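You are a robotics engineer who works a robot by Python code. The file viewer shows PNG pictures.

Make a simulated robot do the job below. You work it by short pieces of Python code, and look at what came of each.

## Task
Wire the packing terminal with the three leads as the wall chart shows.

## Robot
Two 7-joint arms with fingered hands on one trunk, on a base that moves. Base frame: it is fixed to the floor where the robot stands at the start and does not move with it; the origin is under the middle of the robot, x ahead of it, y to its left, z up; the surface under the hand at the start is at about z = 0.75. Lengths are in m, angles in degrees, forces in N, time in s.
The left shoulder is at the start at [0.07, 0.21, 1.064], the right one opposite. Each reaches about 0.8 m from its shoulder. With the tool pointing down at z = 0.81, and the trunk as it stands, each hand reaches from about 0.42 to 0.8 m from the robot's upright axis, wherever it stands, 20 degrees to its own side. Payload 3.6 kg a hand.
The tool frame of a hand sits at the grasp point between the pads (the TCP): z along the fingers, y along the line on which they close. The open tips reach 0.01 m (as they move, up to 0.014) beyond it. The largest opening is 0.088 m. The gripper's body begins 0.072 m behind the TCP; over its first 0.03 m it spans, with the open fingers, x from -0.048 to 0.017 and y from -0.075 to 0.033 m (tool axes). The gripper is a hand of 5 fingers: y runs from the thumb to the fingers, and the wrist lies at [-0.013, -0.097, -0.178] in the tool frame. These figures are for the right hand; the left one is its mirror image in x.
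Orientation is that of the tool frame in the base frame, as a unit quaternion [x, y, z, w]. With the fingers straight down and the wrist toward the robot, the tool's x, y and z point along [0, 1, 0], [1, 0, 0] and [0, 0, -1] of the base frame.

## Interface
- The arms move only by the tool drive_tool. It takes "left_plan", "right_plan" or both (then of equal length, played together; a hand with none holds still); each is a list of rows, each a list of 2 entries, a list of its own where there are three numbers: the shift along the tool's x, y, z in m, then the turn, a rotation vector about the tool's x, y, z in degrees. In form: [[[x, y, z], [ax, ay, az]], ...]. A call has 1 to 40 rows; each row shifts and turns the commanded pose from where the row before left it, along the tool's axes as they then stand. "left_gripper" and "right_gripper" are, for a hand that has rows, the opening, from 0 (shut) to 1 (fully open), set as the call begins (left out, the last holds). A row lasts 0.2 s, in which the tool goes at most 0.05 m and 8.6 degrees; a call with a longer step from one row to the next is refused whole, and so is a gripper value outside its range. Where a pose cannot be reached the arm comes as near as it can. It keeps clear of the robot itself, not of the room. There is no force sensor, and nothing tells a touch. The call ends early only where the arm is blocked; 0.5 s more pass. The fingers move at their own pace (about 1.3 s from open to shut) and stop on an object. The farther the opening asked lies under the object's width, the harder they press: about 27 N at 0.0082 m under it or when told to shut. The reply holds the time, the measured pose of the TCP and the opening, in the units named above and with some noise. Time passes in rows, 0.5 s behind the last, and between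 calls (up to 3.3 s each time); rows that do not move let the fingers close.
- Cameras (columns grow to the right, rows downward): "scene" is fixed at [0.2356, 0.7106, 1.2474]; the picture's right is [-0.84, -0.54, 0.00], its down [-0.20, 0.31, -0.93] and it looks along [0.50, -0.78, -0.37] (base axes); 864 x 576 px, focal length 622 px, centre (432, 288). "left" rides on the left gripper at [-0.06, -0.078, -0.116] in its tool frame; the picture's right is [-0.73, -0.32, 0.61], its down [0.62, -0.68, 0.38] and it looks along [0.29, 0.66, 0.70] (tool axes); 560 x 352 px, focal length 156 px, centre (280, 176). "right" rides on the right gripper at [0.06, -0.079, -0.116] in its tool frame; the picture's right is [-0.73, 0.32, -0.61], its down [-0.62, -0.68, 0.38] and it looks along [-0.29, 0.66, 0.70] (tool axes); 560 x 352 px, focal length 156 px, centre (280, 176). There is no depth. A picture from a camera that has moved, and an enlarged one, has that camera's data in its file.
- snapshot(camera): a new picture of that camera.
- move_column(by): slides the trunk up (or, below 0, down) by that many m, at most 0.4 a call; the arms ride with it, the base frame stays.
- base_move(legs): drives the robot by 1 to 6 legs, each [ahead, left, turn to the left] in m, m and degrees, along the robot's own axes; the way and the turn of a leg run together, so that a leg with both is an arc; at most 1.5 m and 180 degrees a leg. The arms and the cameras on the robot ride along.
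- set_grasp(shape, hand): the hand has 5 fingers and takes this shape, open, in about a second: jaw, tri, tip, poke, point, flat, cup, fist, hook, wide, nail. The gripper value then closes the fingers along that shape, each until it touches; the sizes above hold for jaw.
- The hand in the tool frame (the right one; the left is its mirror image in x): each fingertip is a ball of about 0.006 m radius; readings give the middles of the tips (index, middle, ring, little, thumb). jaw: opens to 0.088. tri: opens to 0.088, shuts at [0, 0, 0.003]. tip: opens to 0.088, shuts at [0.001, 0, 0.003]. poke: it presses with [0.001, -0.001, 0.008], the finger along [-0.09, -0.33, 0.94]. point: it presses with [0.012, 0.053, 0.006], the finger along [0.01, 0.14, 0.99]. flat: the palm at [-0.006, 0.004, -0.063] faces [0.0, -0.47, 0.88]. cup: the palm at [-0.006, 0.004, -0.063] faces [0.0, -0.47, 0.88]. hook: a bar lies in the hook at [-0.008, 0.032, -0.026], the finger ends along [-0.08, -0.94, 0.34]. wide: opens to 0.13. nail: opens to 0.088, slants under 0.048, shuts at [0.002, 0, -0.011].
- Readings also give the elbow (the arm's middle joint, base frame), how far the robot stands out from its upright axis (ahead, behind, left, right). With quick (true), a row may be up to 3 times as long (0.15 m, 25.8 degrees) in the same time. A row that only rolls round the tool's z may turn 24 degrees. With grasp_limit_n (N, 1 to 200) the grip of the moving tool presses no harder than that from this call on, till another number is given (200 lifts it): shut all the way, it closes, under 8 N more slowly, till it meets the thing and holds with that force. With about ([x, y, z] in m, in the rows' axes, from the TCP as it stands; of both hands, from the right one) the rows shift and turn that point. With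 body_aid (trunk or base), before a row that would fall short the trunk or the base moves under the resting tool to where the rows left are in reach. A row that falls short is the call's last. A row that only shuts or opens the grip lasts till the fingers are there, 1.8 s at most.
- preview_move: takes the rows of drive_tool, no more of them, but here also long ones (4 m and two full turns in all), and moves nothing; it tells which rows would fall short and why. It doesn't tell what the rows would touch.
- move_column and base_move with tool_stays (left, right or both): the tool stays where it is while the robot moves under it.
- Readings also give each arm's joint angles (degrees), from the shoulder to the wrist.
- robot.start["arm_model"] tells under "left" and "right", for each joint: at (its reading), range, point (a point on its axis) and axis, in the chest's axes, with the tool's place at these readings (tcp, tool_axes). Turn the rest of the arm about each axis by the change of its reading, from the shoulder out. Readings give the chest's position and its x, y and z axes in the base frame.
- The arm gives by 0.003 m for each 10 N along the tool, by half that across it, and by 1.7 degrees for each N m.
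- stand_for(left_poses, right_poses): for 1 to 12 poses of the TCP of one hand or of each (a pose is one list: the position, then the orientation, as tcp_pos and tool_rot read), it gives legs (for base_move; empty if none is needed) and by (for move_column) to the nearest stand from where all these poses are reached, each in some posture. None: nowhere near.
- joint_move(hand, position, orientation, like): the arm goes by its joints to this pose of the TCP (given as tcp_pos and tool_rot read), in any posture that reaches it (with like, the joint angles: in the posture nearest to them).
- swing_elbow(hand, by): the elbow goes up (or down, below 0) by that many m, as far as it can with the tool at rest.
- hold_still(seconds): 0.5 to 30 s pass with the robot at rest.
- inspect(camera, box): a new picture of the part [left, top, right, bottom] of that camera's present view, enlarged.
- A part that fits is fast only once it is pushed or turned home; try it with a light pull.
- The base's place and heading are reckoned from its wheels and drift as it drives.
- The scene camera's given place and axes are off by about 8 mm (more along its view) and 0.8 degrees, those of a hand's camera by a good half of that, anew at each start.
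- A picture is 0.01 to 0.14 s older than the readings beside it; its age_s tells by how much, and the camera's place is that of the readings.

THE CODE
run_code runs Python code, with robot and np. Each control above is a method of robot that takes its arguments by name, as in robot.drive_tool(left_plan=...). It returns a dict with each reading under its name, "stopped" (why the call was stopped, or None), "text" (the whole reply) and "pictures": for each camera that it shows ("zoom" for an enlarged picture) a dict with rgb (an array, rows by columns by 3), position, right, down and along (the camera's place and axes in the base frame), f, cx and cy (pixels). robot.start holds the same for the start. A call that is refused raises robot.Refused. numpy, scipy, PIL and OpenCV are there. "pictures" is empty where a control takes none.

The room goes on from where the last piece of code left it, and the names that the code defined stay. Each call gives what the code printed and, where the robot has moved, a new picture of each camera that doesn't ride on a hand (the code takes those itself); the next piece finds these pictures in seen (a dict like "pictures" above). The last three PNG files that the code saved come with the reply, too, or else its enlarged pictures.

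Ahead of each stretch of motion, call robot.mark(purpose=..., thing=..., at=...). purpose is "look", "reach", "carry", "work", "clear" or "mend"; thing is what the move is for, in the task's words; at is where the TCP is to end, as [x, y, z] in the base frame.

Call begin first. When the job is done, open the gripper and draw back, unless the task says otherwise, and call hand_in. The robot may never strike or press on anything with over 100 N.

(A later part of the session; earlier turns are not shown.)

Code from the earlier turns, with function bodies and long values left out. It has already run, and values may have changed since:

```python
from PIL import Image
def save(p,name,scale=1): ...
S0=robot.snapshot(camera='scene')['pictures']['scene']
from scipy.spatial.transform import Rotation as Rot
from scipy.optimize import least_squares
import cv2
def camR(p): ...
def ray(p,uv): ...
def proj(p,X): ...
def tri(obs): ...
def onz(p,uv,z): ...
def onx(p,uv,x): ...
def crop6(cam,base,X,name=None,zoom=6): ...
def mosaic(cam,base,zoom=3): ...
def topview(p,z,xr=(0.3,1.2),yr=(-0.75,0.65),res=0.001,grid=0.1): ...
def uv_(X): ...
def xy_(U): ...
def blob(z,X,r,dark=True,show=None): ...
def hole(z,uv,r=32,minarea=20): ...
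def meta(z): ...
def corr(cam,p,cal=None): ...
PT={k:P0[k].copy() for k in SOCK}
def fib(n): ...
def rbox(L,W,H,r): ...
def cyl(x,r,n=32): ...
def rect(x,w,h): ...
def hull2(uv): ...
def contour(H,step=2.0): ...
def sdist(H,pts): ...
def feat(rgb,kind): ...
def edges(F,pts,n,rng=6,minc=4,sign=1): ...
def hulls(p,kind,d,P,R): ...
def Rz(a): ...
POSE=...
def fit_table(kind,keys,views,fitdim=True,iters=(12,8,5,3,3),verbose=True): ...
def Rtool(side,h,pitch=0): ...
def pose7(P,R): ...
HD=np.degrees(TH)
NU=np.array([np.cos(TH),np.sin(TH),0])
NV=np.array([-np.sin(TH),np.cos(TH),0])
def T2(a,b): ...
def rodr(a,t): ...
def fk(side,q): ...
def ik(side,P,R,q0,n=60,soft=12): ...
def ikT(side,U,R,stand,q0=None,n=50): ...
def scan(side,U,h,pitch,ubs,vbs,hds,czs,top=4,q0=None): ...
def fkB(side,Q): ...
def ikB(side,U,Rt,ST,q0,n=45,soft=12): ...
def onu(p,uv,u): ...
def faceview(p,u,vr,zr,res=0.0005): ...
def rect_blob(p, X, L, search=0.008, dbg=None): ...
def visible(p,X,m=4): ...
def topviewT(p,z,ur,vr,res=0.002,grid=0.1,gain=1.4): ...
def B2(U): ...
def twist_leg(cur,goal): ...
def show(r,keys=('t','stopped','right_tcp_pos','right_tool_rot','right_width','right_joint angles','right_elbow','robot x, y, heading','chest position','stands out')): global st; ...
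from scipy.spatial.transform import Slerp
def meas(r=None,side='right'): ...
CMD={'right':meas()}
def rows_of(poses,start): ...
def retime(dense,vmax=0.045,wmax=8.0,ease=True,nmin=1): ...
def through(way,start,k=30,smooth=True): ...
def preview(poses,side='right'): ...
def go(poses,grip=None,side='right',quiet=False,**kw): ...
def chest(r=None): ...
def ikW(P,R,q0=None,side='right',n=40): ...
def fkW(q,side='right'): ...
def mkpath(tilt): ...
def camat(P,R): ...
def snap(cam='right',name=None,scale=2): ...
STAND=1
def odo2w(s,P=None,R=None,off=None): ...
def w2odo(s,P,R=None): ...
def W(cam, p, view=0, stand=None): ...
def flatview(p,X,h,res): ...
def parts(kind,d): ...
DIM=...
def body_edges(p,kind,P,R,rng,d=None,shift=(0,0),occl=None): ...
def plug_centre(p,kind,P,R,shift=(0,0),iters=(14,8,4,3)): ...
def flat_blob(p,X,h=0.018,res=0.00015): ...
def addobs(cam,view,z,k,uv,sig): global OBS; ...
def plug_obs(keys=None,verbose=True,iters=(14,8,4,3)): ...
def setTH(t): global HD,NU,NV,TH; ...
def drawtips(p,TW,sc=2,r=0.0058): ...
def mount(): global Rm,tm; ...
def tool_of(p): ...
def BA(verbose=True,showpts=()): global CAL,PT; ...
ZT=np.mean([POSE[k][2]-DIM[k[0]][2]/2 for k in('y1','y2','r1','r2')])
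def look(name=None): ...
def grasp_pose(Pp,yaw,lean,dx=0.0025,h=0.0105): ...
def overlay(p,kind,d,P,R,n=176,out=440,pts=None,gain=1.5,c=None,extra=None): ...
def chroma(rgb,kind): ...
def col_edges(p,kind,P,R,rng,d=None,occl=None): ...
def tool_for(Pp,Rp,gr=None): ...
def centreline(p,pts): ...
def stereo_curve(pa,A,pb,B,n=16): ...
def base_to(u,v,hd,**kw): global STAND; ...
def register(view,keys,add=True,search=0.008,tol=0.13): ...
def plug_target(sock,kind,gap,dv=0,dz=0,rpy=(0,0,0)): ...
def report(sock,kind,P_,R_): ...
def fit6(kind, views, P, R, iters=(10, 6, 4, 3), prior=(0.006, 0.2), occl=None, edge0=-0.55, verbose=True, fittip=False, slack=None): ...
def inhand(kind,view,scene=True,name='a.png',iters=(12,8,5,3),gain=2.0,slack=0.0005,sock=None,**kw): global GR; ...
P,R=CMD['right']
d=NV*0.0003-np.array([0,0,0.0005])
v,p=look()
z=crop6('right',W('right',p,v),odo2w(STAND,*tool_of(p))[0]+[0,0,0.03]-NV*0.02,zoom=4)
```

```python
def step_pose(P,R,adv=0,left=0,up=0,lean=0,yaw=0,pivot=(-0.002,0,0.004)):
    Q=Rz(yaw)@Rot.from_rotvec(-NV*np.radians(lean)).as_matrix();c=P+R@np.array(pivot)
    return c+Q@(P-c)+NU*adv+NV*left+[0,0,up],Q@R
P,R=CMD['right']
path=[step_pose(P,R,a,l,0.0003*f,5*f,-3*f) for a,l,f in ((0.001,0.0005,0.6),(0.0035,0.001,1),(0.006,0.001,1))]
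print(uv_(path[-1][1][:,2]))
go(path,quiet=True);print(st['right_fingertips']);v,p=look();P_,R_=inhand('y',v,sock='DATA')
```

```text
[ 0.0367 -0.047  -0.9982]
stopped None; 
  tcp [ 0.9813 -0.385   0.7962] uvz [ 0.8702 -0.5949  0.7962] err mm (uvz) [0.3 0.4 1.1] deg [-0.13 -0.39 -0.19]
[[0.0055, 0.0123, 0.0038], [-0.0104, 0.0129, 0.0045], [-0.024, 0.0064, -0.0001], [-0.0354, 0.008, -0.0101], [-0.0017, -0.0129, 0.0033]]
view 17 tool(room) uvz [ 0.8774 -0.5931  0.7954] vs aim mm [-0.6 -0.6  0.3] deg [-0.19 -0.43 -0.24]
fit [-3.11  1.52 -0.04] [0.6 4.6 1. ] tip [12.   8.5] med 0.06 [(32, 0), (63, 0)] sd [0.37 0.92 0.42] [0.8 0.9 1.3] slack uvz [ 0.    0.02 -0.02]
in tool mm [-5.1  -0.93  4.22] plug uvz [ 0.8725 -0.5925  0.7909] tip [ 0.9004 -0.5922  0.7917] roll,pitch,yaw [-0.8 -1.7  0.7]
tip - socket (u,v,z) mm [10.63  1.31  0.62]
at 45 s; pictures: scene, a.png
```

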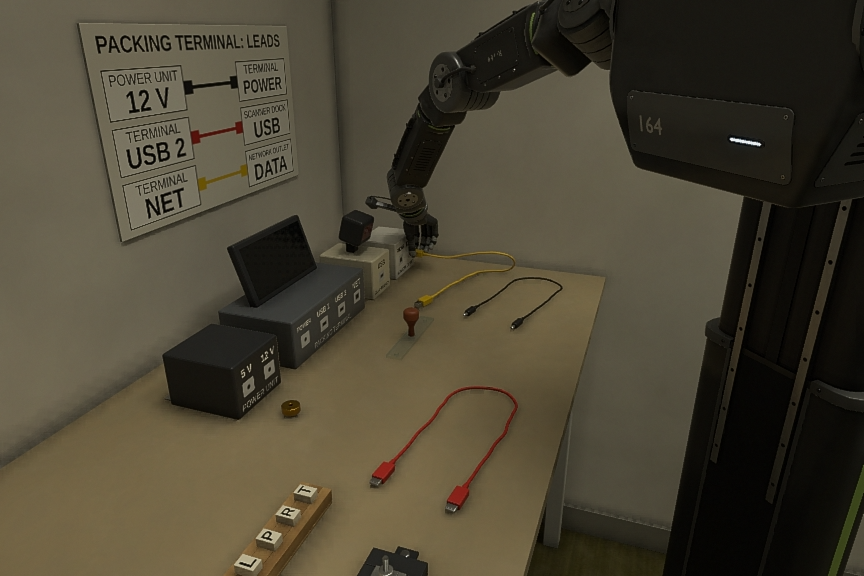

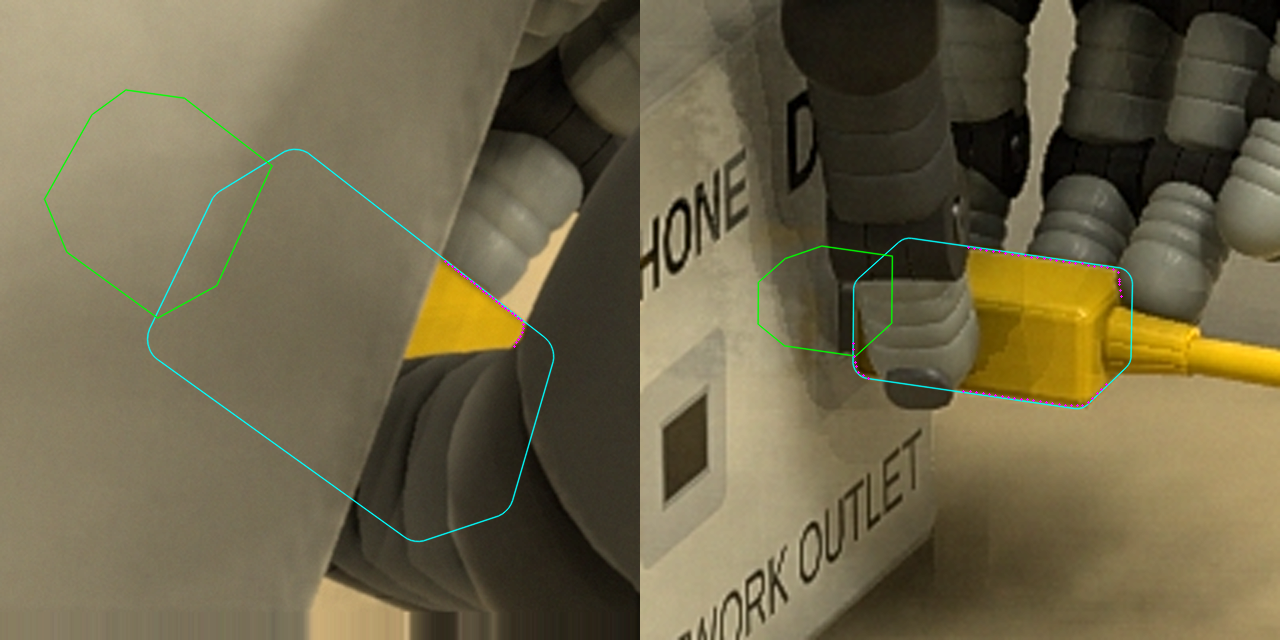

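```python
def rear_pose(sock,kind,depth,back=0.0125,lean=3,yaw=-5):
    # TCP behind the plug's rear face, tips on the plug's axis
    R=Rtool('right',HD+yaw,lean);rear=PT[sock]+NU*(depth-DIM[kind][4]-DIM[kind][0])
    return w2odo(STAND,rear-NU*back-R@[0,-0.0005,0.003],R)
P,R=CMD['right'];Pe,Re=rear_pose('DATA','y',0.0095);Pe=Pe-NU*0.002+[0,0,-0.0003]
print(uv_(Pe-P)*1000)
path=[(P-NU*0.003,R)]+retime(through([(Pe,Re)],(P-NU*0.003,R)),vmax=0.014)
go(path,grip=0.3,quiet=True);v,p=look()
def seated(sock,kind,name='a.png',depth=0.01,hand=None):
    Rp=Rz(HD);Pp=PT[sock]+NU*(depth-DIM[kind][4]-DIM[kind][0]/2)
    z=W('scene',crop6('scene',W('scene',S0),Pp));x=np.zeros(4);body=parts(kind,DIM[kind])[0]
    def pose(x):
        R_=Rp@Rot.from_rotvec([0,x[1],x[2]]).as_matrix();return PT[sock]+[0,0,x[3]]+R_[:,0]*(depth+x[0]-DIM[kind][4]-DIM[kind][0]/2),R_
    for rng in (12,8,5,3):
        e,_=col_edges(z,kind,*pose(x),rng)
        s=least_squares(lambda x:np.concatenate([sdist(hull2(proj(z,body@pose(x)[1].T+pose(x)[0])),e)+0.55,[x[2]/0.01,x[3]/0.0005]]),x,x_scale=[.001,.02,.02,.001],loss='cauchy',f_scale=max(.5,rng/6));x=s.x
    print(sock,'depth mm',round((depth+x[0])*1000,2),'gap',round((DIM[kind][4]-depth-x[0])*1000,2),'pitch,yaw',np.round(np.degrees(x[1:3]),1),'dz',round(x[3]*1000,2),'med',round(np.median(np.abs(s.fun)),2),len(e))
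    o=overlay(z,kind,DIM[kind],*pose(x),n=160,out=640,pts=e,gain=2.0);c=proj(z,pose(x)[0]+NU*0.004)
    raw=cv2.resize(cv2.getRectSubPix(z['rgb'],(160,160),tuple(np.round(c-80)+79.5)),(640,640),interpolation=cv2.INTER_CUBIC)
    Image.fromarray(np.hstack([o,np.clip(raw*2.0,0,255).astype(np.uint8)])).save(name);return depth+x[0]
dep=seated('DATA','y')
```

```text
[-35.7665  -0.6042  -1.5881]
stopped None; 
  tcp [ 0.9496 -0.3942  0.7934] uvz [ 0.8372 -0.5968  0.7934] err mm (uvz) [ 3.7 -0.3 -0.4] deg [0.25 0.03 0.45]
view 18 tool(room) uvz [ 0.8455 -0.5938  0.7957] vs aim mm [3.9 0.1 1.8] deg [ 0.26 -0.11  0.26]
DATA depth mm 11.15 gap 1.85 pitch,yaw [-1.9 -0. ] dz -0.31 med 0.13 86
at 47 s; pictures: scene, a.png
```

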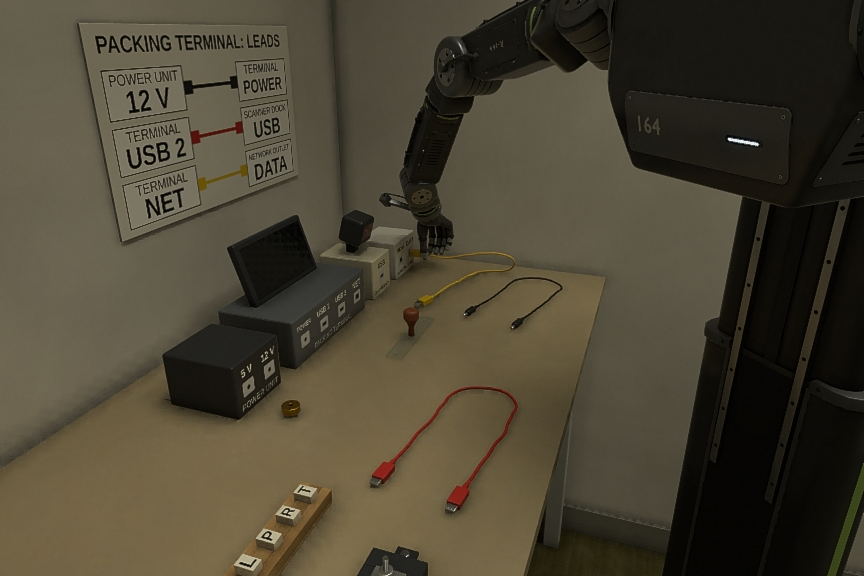

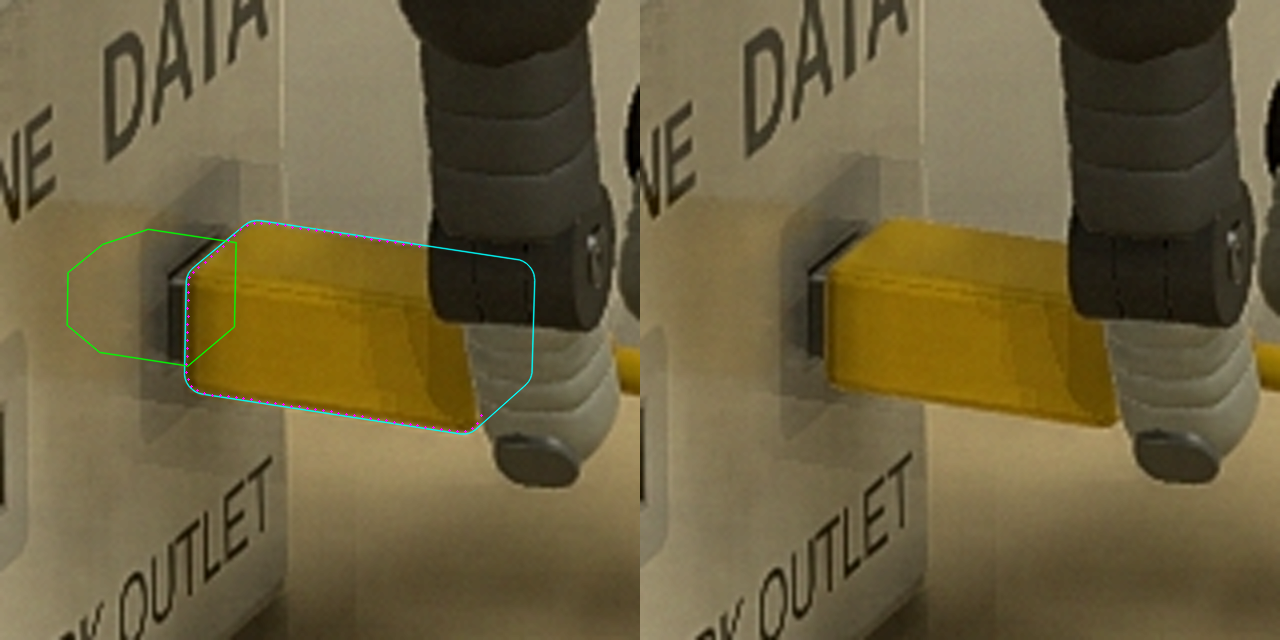

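```python
P,R=CMD['right'];P1=P+[0,0,-0.0018]
go([(P1,R),(P1,R)]+[(P1+NU*x,R) for x in (0.004,0.008,0.011)],grip=0.02,quiet=True);print(st['right_fingertips'],st['right_width']);v,p=look()
dep=seated('DATA','y',depth=0.012)
```

```text
stopped None; 
  tcp [ 0.9581 -0.3928  0.792 ] uvz [ 0.8458 -0.5973  0.792 ] err mm (uvz) [-2.6 -1.  -1.9] deg [-0.05  0.42 -0.15]
[[0.0052, 0.0064, 0.0031], [-0.0089, 0.0062, 0.0028], [-0.0228, 0.0033, 0.0008], [-0.0359, 0.0031, -0.0105], [-0.0007, -0.0074, 0.0008]] 0.0042
view 19 tool(room) uvz [ 0.8529 -0.595   0.7933] vs aim mm [-3.7 -1.2 -0.6] deg [-0.11  0.33 -0.17]
DATA depth mm 12.52 gap 0.48 pitch,yaw [-0.4  0.3] dz -0.03 med 0.09 86
at 49 s; pictures: scene, a.png
```

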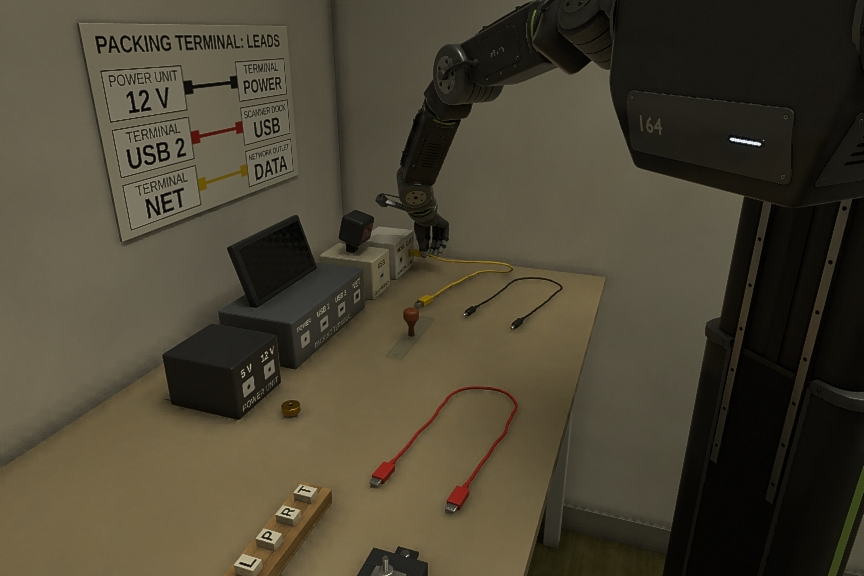

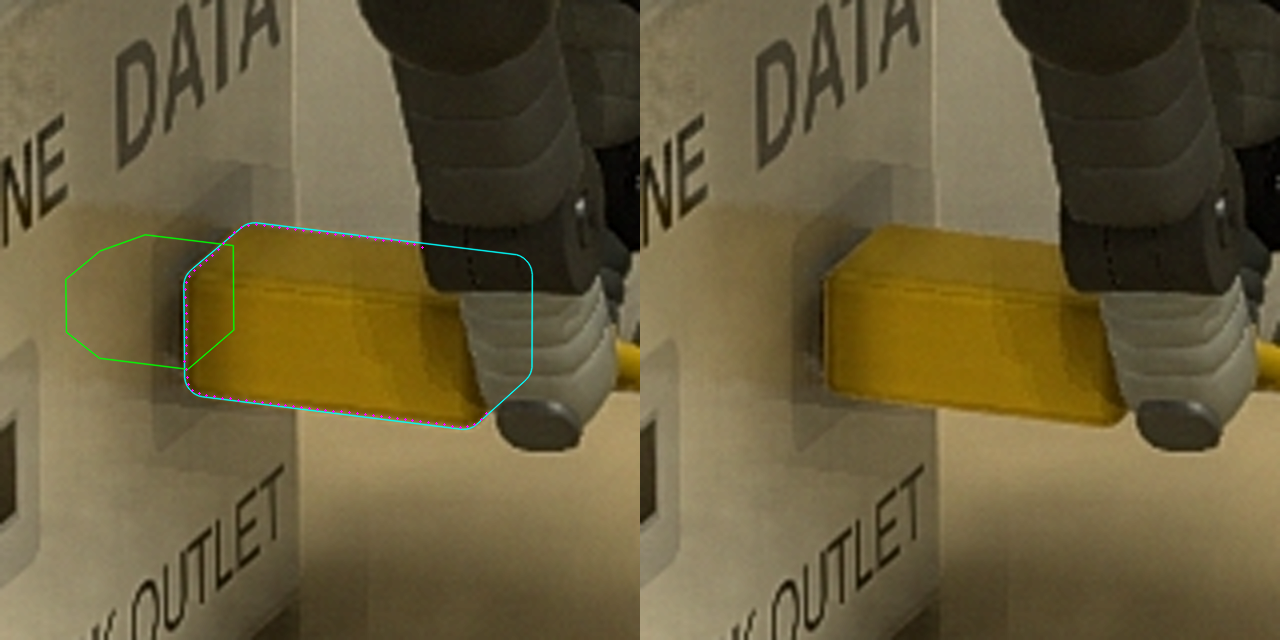

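```python
P,R=CMD['right'];go([(P+NU*0.003,R)],quiet=True);print(st['right_fingertips'],st['right_width']);v,p=look()
dep=seated('DATA','y',depth=0.0125)
```

```text
stopped None; 
  tcp [ 0.9585 -0.3916  0.7919] uvz [ 0.8465 -0.5963  0.7919] err mm (uvz) [-1.3  1.3 -1.4] deg [0.02 0.11 0.02]
[[0.0044, 0.0066, 0.004], [-0.0093, 0.005, 0.0039], [-0.0222, 0.0007, 0.0011], [-0.0357, 0.0017, -0.0097], [-0.0005, -0.0095, 0.0019]] 0.0015
view 20 tool(room) uvz [ 0.8541 -0.5937  0.7931] vs aim mm [-1.7  1.3 -0.1] deg [-0.06  0.16 -0.03]
DATA depth mm 13.17 gap -0.17 pitch,yaw [-1.8 -0. ] dz -0.27 med 0.15 84
at 49 s; pictures: scene, a.png
```

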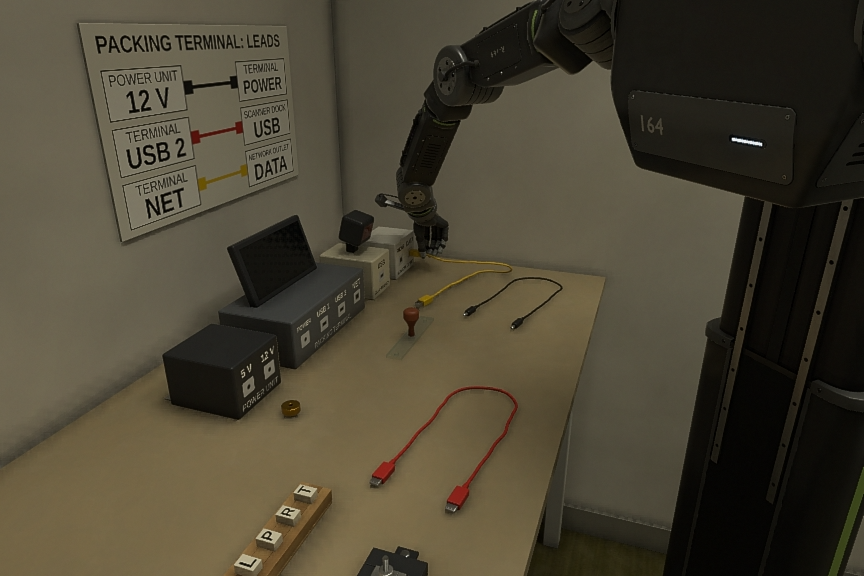

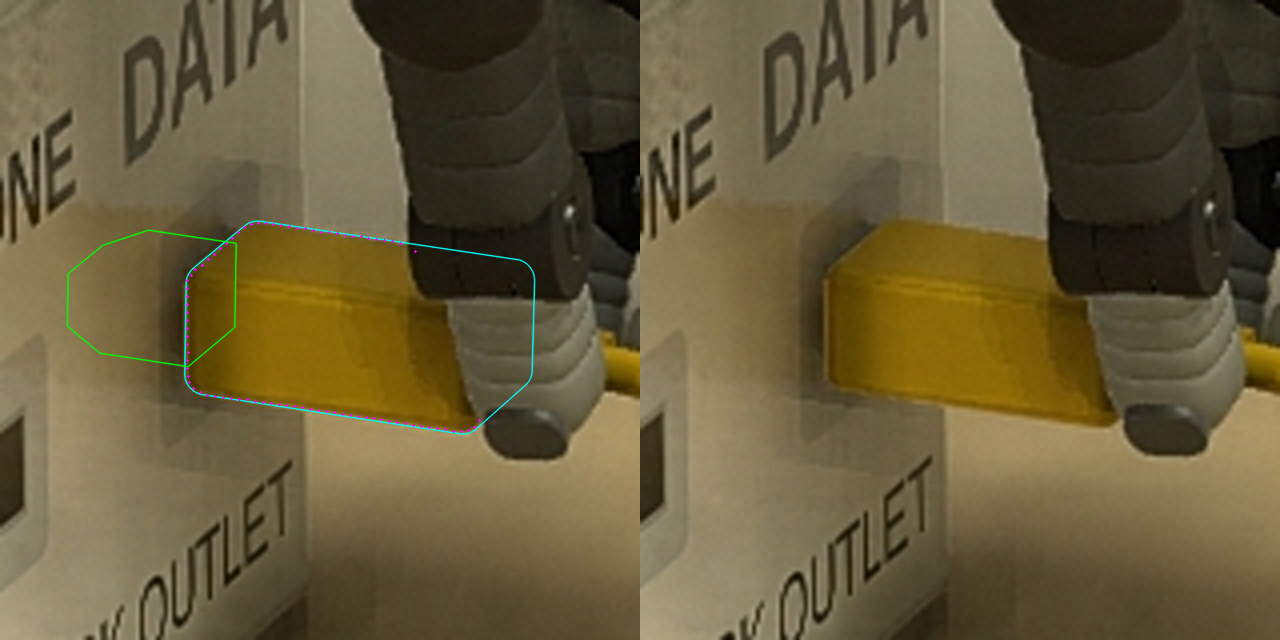

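```python
P,R=CMD['right'];go([(P-NU*x,R) for x in (0.004,0.008,0.012,0.015)],grip=0.0,quiet=True,grasp_limit_n=3);print(st['right_fingertips'],st['right_width']);v,p=look('R')
dep=seated('DATA','y',depth=0.013)
```

```text
stopped None; 
  tcp [ 0.9527 -0.3923  0.7926] uvz [ 0.8407 -0.5956  0.7926] err mm (uvz) [ 9.6  0.6 -0.5] deg [ 0.36 -0.48  0.4 ]
[[0.0043, 0.005, 0.0032], [-0.0096, 0.0039, 0.0038], [-0.0231, -0.0012, 0.0007], [-0.0365, -0.0001, -0.01], [0.0008, -0.0097, 0.0019]] 0.0014
view 21 tool(room) uvz [ 0.8482 -0.5928  0.7924] vs aim mm [ 9.1  0.9 -0.7] deg [ 0.25 -0.51  0.23]
DATA depth mm 13.06 gap -0.06 pitch,yaw [-1.7 -1.6] dz -0.31 med 0.23 93
at 51 s; pictures: scene, R.png, a.png
```

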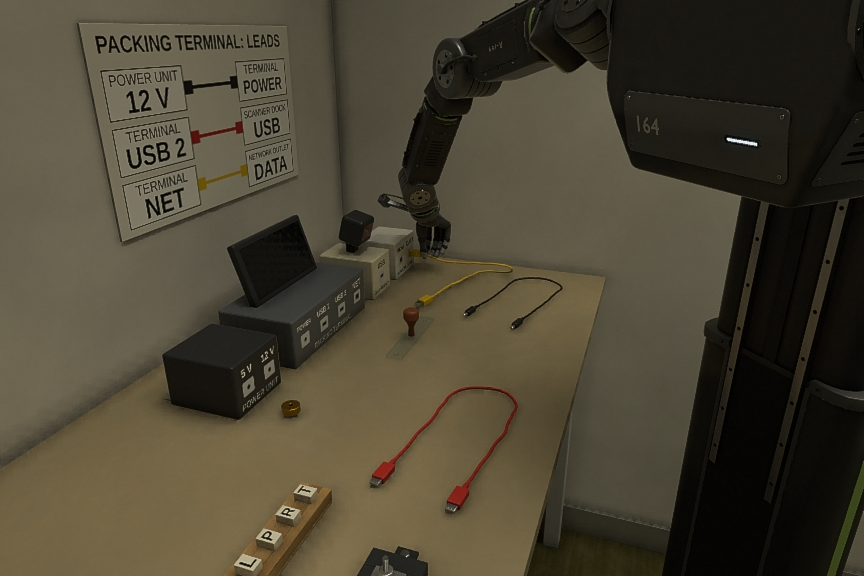

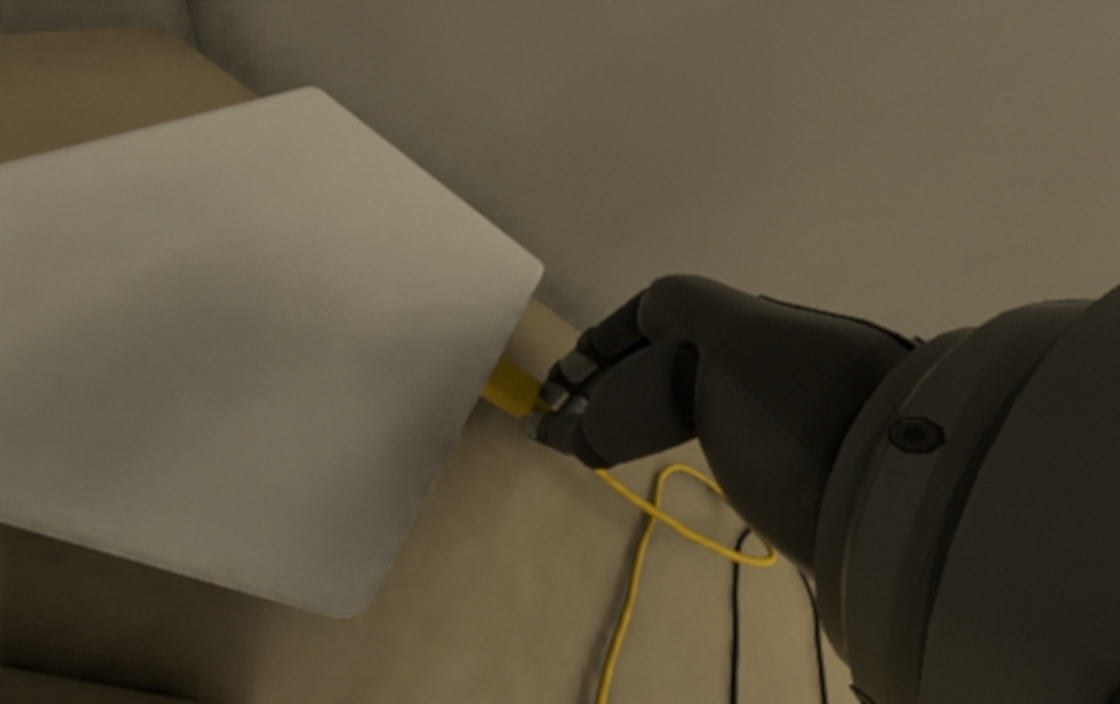

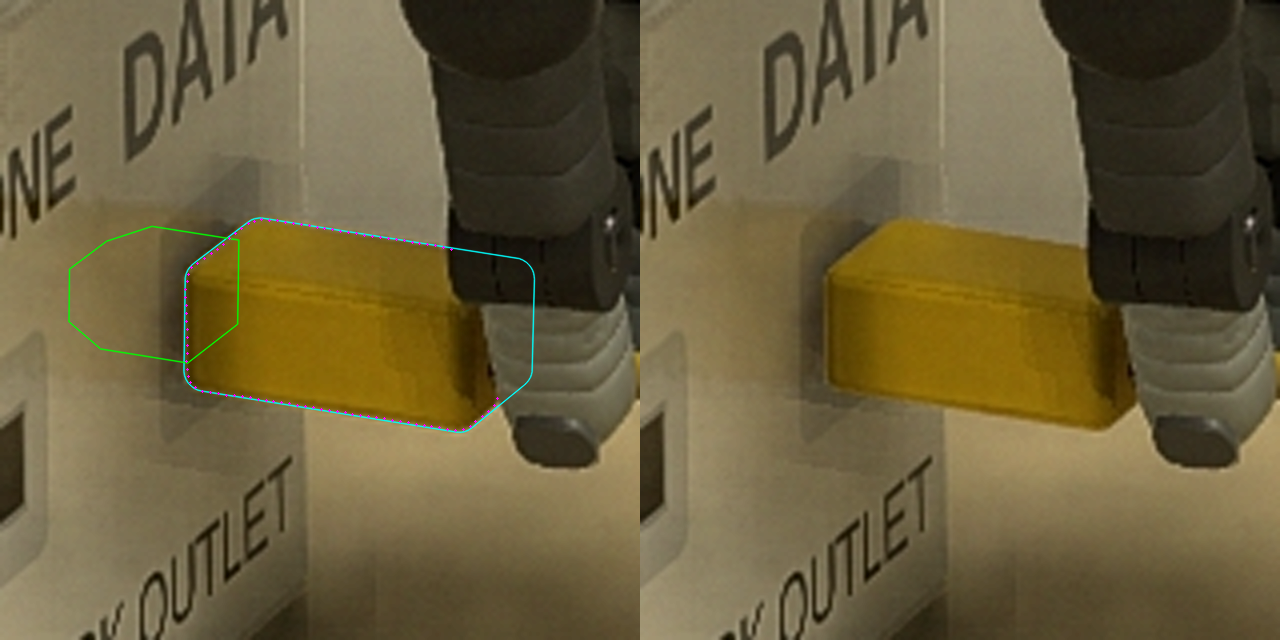

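```python
X=onz(W('scene',S0),(424,300),ZT+0.007);print(uv_(X))
z=W('scene',crop6('scene',W('scene',S0),X));save(z,'b.png')
Py,Ry,data=fit6('y',[z],X,Rz(HD+75),iters=(20,12,8,5,3),prior=(0.003,0.5));print(uv_(Py),Rot.from_matrix(Rz(-HD)@Ry).as_euler('xyz',degrees=True))
Image.fromarray(overlay(z,'y',DIM['y'],Py,Ry,n=160,out=640,pts=data[0][1],gain=1.6)).save('a.png')
z=robot.inspect(camera='scene',box=[370,215,586,359])['pictures']['zoom'];save(z,'c.png')
```

```text
[ 0.7912 -0.4192  0.7579]
fit [-0.94  2.36 -1.17] [ 0.2  0.4 -1.4] tip [12.   8.5] med 0.09 [(84, 28)] sd [2.09 1.47 1.11] [0.8 0.3 0.3] slack uvz [-0. -0. -0.]
[ 0.7886 -0.4195  0.7567] [ 0.1804  0.4042 73.6108]
at 51 s; pictures: b.png, a.png, c.png
```

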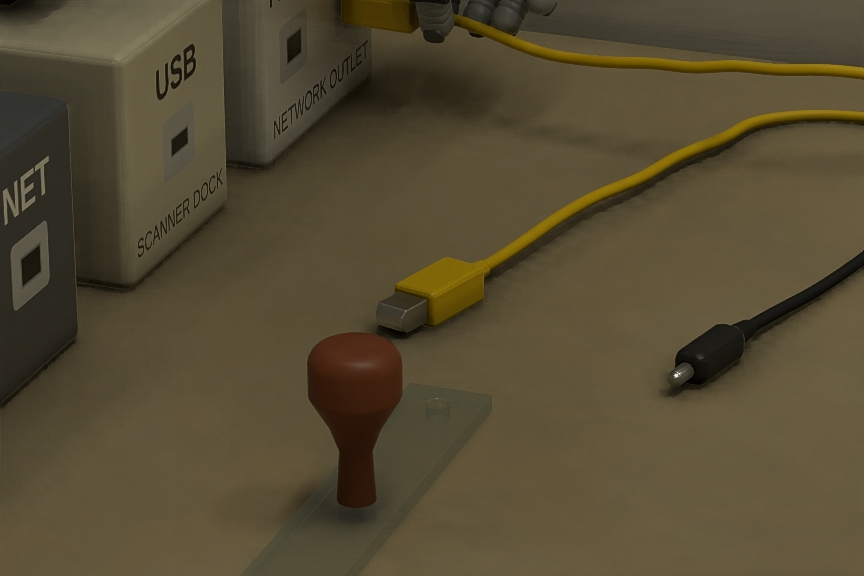

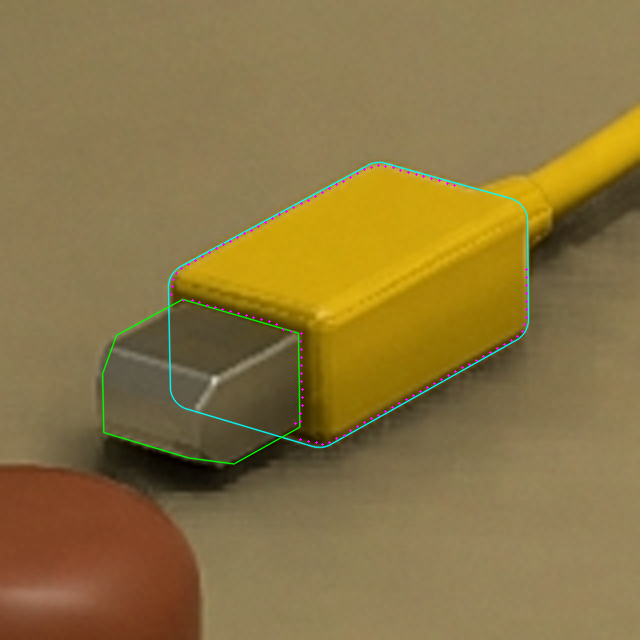

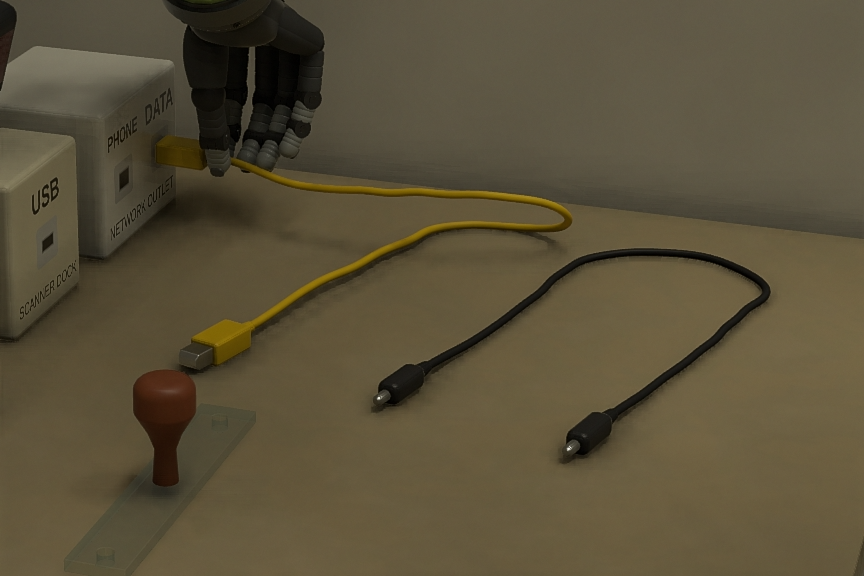

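```python
POSE['y1']=np.array([*Py,HD+73.6]);POSE['y1'][:3]=onz(W('scene',S0),proj(W('scene',S0),Py),ZT+0.0065);print(uv_(POSE['y1'][:3]))
robot.mark(purpose='reach',thing='yellow lead, second plug',at=[float(x) for x in w2odo(STAND,POSE['y1'][:3])[0]])
P,R=CMD['right'];CMD['right']=(P-NU*0.003,R);P,R=CMD['right']
Pg,Rg=grasp_pose(POSE['y1'][:3],POSE['y1'][3],8,dx=0.009,h=0.0118)
sl=Slerp([0,1],Rot.from_matrix([R,Rg]))
way=[(P+[0,0,0.03]-NU*0.008,R),((P+Pg)/2+[0,0,0.06]-NU*0.01,sl(0.55).as_matrix()),(Pg+[0,0,0.028],Rg)]
path=[(P,R)]+retime(through(way,CMD['right']),vmax=0.035);t=preview(path);print(ikW(Pg,Rg)[:3])
if 'every row' in t:
    go(path,grip=0.35,grasp_limit_n=200);v,p=look('R')
    zr=crop6('right',W('right',p,v),POSE['y1'][:3]);zs=crop6('scene',W('scene',S0),POSE['y1'][:3])
    Py,Ry,data=fit6('y',[W('right',zr,v),W('scene',zs)],POSE['y1'][:3],Rz(POSE['y1'][3]),iters=(20,12,8,5,3),slack=0.001)
    print(uv_(Py),Rot.from_matrix(Rz(-HD)@Ry).as_euler('xyz',degrees=True))
    Image.fromarray(np.hstack([overlay(p_,'y',DIM['y'],Py+(fit6.slack if i==0 else 0),Ry,n=n,out=600,pts=e,gain=1.8) for i,((p_,e),n) in enumerate(zip(data,(320,200)))])).save('a.png')
```

```text
[ 0.7881 -0.418   0.7574]
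14 rows: every row is in reach
right fingertips at the last pose, as now bent (base frame): [[0.86, -0.24, 0.788], [0.858, -0.253, 0.785], [0.853, -0.267, 0.787], [0.852, -0.282, 0.795], [0.846, -0.243, 0.788]]
(array([  64.2144,   96.8511, -147.    ,   96.3939,  -26.8684,  -34.2326,  172.    ]), np.float64(0.03843079460720775), np.float64(0.0))
t 56.9; stopped None; right_width 0.0283; right_joint angles [-60.6, 31.4, 37.0, 93.8, 32.6, -25.0, 50.2]; right_elbow [0.5219, -0.3487, 1.1281]; 
  tcp [ 0.8534 -0.245   0.7894] uvz [ 0.7769 -0.4298  0.7894] err mm (uvz) [-2.  -0.5 -1.3] deg [-0.12  0.22 -0.39]
view 22 tool(room) uvz [ 0.7836 -0.4277  0.7904] vs aim mm [-2.4 -0.5 -0.3] deg [-0.11  0.32 -0.48]
fit [0.29 0.19 0.13] [0.6 0.2 0.3] tip [12.   8.5] med 0.08 [(185, 29), (84, 28)] sd [0.73 0.54 0.39] [0.6 0.2 0.2] slack uvz [-0.22  0.19 -0.72]
[ 0.788  -0.4177  0.7575] [ 0.6486  0.2478 73.8604]
at 57 s; pictures: scene, R.png, a.png
```

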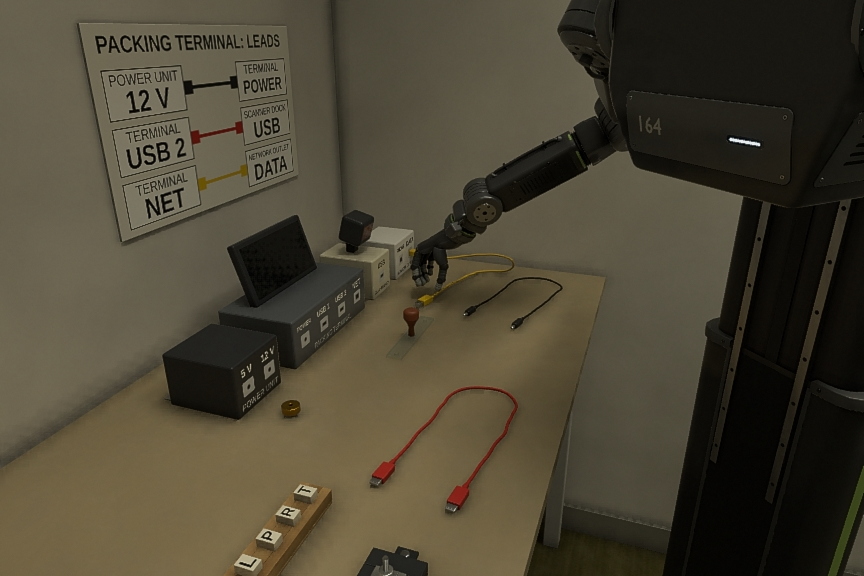

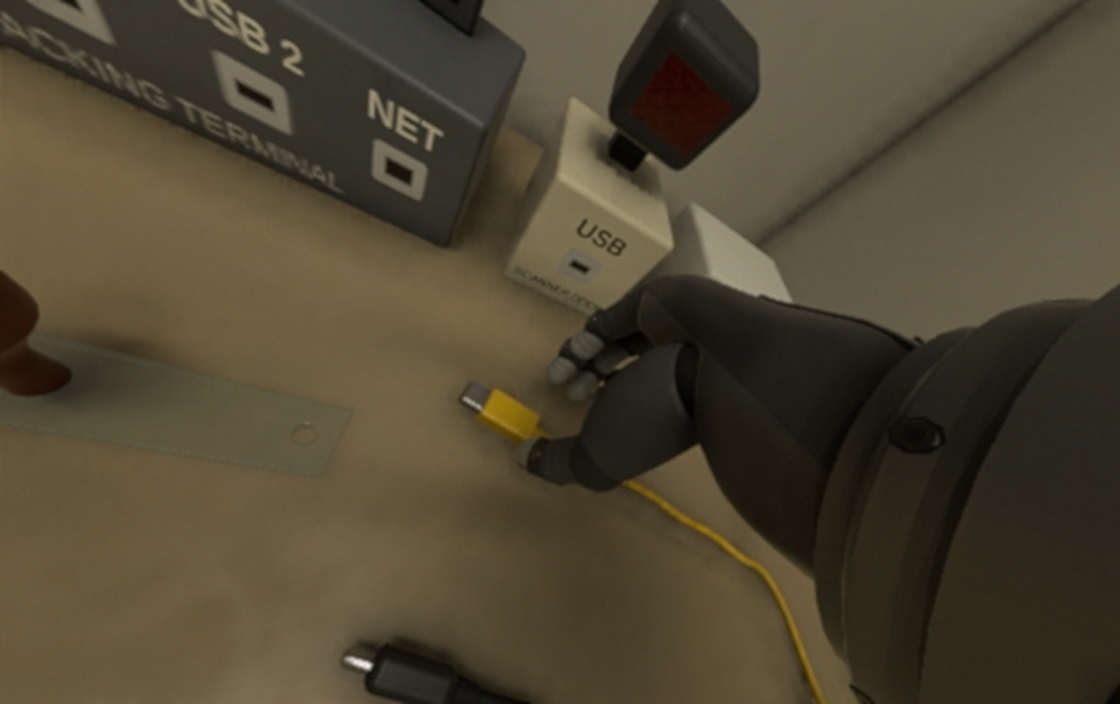

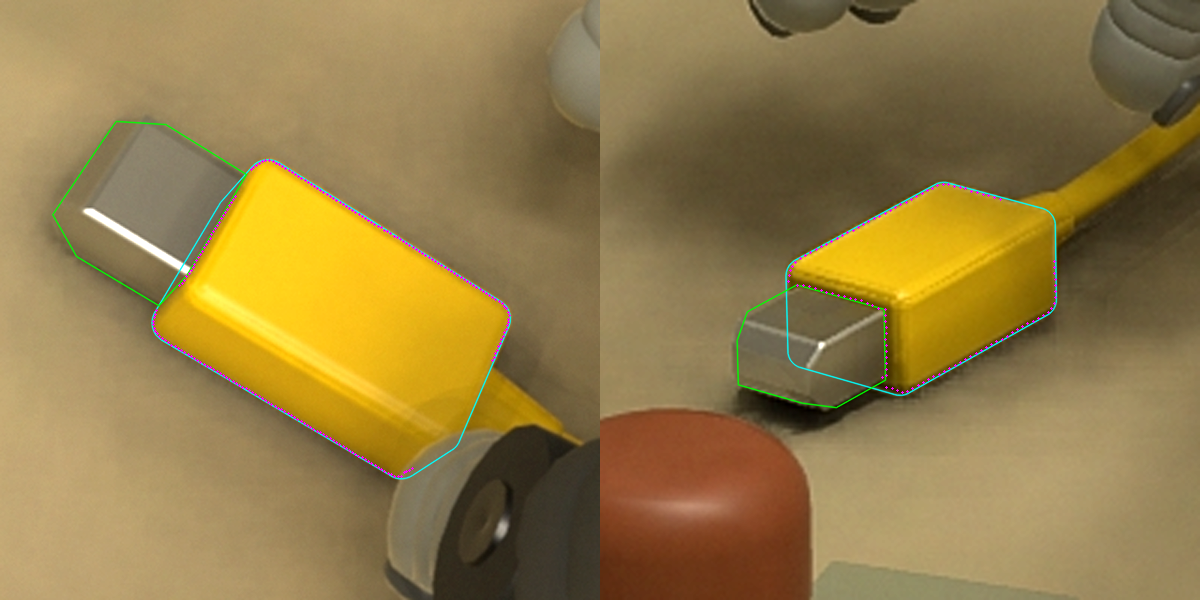

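```python
register(22,['USB2','NET','USB']);s=BA(showpts=['NET'])
POSE['y1']=np.array([*Py,HD+73.8]);YP=POSE['y1'].copy()
Pg,Rg=grasp_pose(YP[:3],YP[3],8,dx=0.009,h=0.0118)
Pw,Rw=odo2w(STAND,Pg,Rg);GR=(Rw.T@(YP[:3]-Pw),Rw.T@Rz(YP[3]));print(GR[0])
Pe,Re=plug_target('NET','y',0.004);Pf,Rf=plug_target('NET','y',-0.025)
sl=Slerp([0,1],Rot.from_matrix([Rg,Re]))
way=[(Pg,Rg),(Pg+[0,0,0.03],Rg),(Pe-NU*0.03+[0,0,0.02]-NV*0.02,sl(0.85).as_matrix()),(Pe,Re),(Pf,Rf)]
path=retime(through(way,CMD['right'],smooth=False),vmax=0.03);t=preview(path)
for q0 in (None,[40,90,-120,70,70,-40,140]): print(ikW(Pf,Rf,q0)[:3])
Image.new('RGB',(8,8)).save('x.png')
```

```text
USB2 [0.3 0. ] 0.99 | NET [ 0.2 -0.1] 1.0 | USB [-0.  -0.4] 0.98 | 
scene [ -3.7  -2.5 -11.9] [-0.62  0.06  0.08] sd [1.8 0.9 1.4] [0.04 0.08 0.08]
left [ 0.4 -2.  -4.1] [-0.34  0.21  0.06] sd [1.1 1.  0.8] [0.1  0.09 0.07]
right [2.4 1.9 3.6] [ 0.17 -0.35  0.2 ] sd [0.4 0.4 0.4] [0.06 0.06 0.05]
TH 12.959675909173779 rms 0.15903203413008107 [] tips [-0.4 -0.1 -1.  -0.4 -0.1 -0.8]
stands {0: [0.0, 0.0, 0.0], 1: [2.58, 4.3, 0.08], 2: [2.79, 4.65, 0.07], 3: [5.06, -0.72, 0.41]}
views {('right', 7): [0.1, -0.14, -0.05, 0.03, 0.01, 0.01], ('right', 11): [0.02, 0.08, 0.02, -0.0, 0.0, -0.0], ('right', 22): [0.04, -0.06, 0.03, 0.0, 0.01, -0.01]}
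NET [ 0.9392 -0.1142  0.7911] [ 0.8897 -0.3219  0.7911] sd [0.9 0.8 0.5]
[ 0.0086 -0.0005  0.0064]
14 rows: every row is in reach
right fingertips at the last pose, as now bent (base frame): [[0.932, -0.14, 0.794], [0.919, -0.143, 0.791], [0.905, -0.147, 0.792], [0.892, -0.152, 0.801], [0.918, -0.099, 0.793]]
(array([ 35.233 ,  -3.5794,  85.7795,  84.0232, -64.9993, -58.8189,  66.0198]), np.float64(3.510833468576701e-16), np.float64(19.4205682493415))
(array([ 44.6773,  77.806 , -97.3108,  84.0563,  55.5408, -68.8098, 165.0418]), np.float64(5.551115123125783e-17), np.float64(6.958167593605737))
at 57 s; pictures: scene, x.png
```

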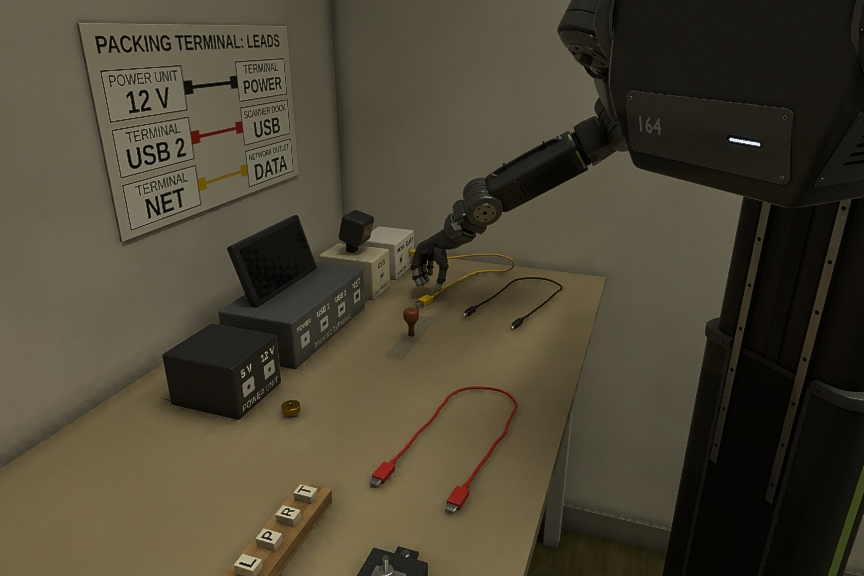

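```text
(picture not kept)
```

```python
Pg,Rg=grasp_pose(YP[:3],YP[3],6,dx=0.0085,h=0.0116)
path=retime(through([(Pg+[0,0,0.012],Rg),(Pg,Rg)],CMD['right']),vmax=0.014)
go(path,quiet=True);v,p=look()
Pt,Rt=odo2w(STAND,*tool_of(p));print('plug in tool',Rt.T@(YP[:3]-Pt)*1000,'tcp over table',(Pt[2]-ZT)*1000)
TW=np.array(st['right_fingertips'])@Rt.T+Pt
z=crop6('scene',W('scene',S0),YP[:3]);Image.fromarray(drawtips(W('scene',z),TW,sc=3)[560:1160,900:1700]).save('b.png')
```

```text
stopped None; 
  tcp [ 0.8555 -0.2421  0.7617] uvz [ 0.7794 -0.4278  0.7617] err mm (uvz) [ 0.8  0.7 -0.8] deg [ 0.24 -0.25  0.47]
view 23 tool(room) uvz [ 0.7863 -0.4255  0.7627] vs aim mm [0.5 1.1 0.2] deg [ 0.03 -0.34  0.44]
plug in tool [ 7.0325 -0.614   5.9728] tcp over table 11.821831518751269
at 58 s; pictures: scene, b.png
```

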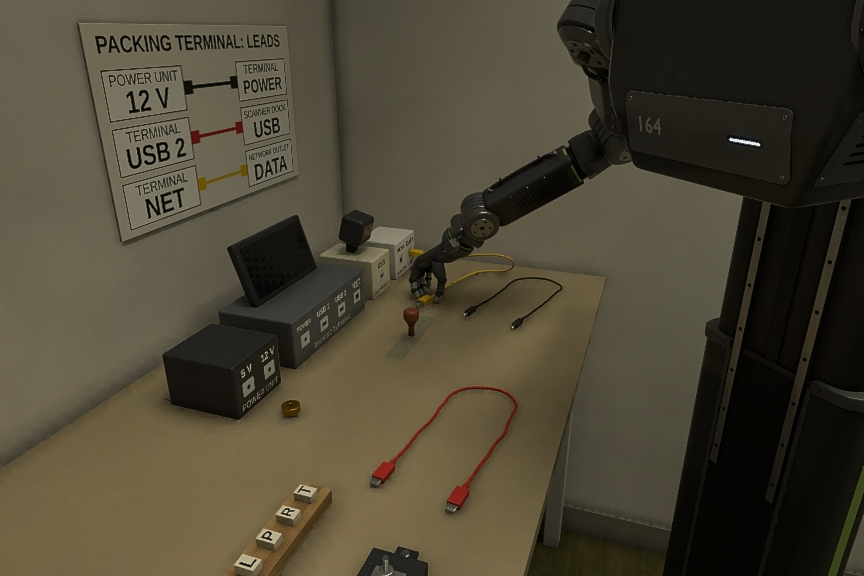

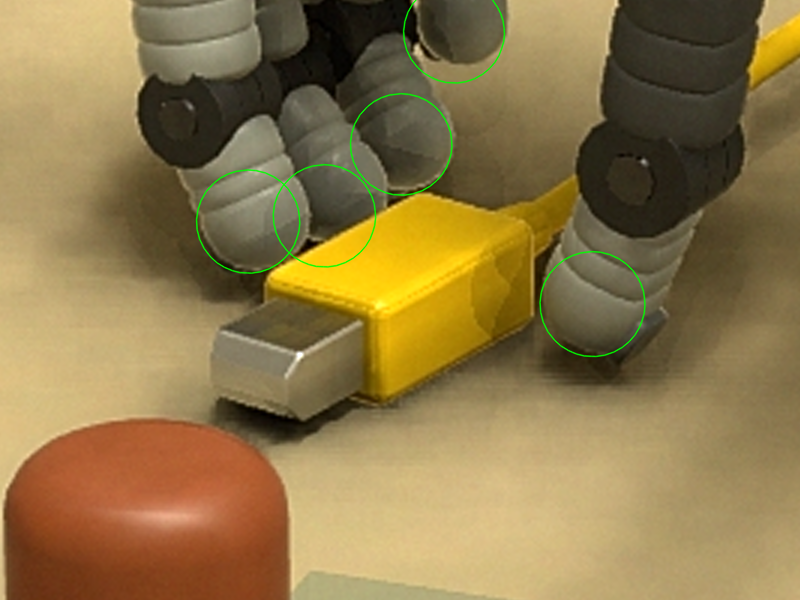

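```python
P,R=CMD['right'];P2=P-Rz(YP[3])[:,0]*0.0018+[0,0,-0.0006]
r=go([(P2,R)]*3,grip=0.09,quiet=True);print(r['right_fingertips'],r['right_width']);v,p=look()
Pt,Rt=odo2w(STAND,*tool_of(p));GR=(Rt.T@(YP[:3]-Pt),Rt.T@Rz(YP[3]));P_,R_=inhand('y',v,iters=(22,14,8,5,3))
```

```text
stopped None; 
  tcp [ 0.8555 -0.2443  0.7621] uvz [ 0.7789 -0.4299  0.7621] err mm (uvz) [ 0.3 -0.9  0. ] deg [0.13 0.07 0.03]
[[0.005, 0.0116, 0.0042], [-0.0098, 0.0094, 0.0033], [-0.0234, 0.0069, 0.0016], [-0.0354, 0.0064, -0.0097], [-0.0003, -0.0116, 0.0028]] 0.0094
view 24 tool(room) uvz [ 0.7843 -0.4281  0.7624] vs aim mm [-1.5 -0.8  0.3] deg [ 0.04  0.08 -0.16]
fit [-0.63 -1.22  0.46] [4.3 0.3 0.3] tip [12.   8.5] med 0.09 [(178, 38), (70, 27)] sd [0.38 0.29 0.21] [0.7 0.2 0.2] slack uvz [-1.3  -0.1  -0.86]
in tool mm [9.5  1.84 5.46] plug uvz [ 0.7888 -0.4189  0.758 ] tip [ 0.7965 -0.392   0.7578] roll,pitch,yaw [ 4.3  0.3 74.1]
at 59 s; pictures: scene, a.png
```

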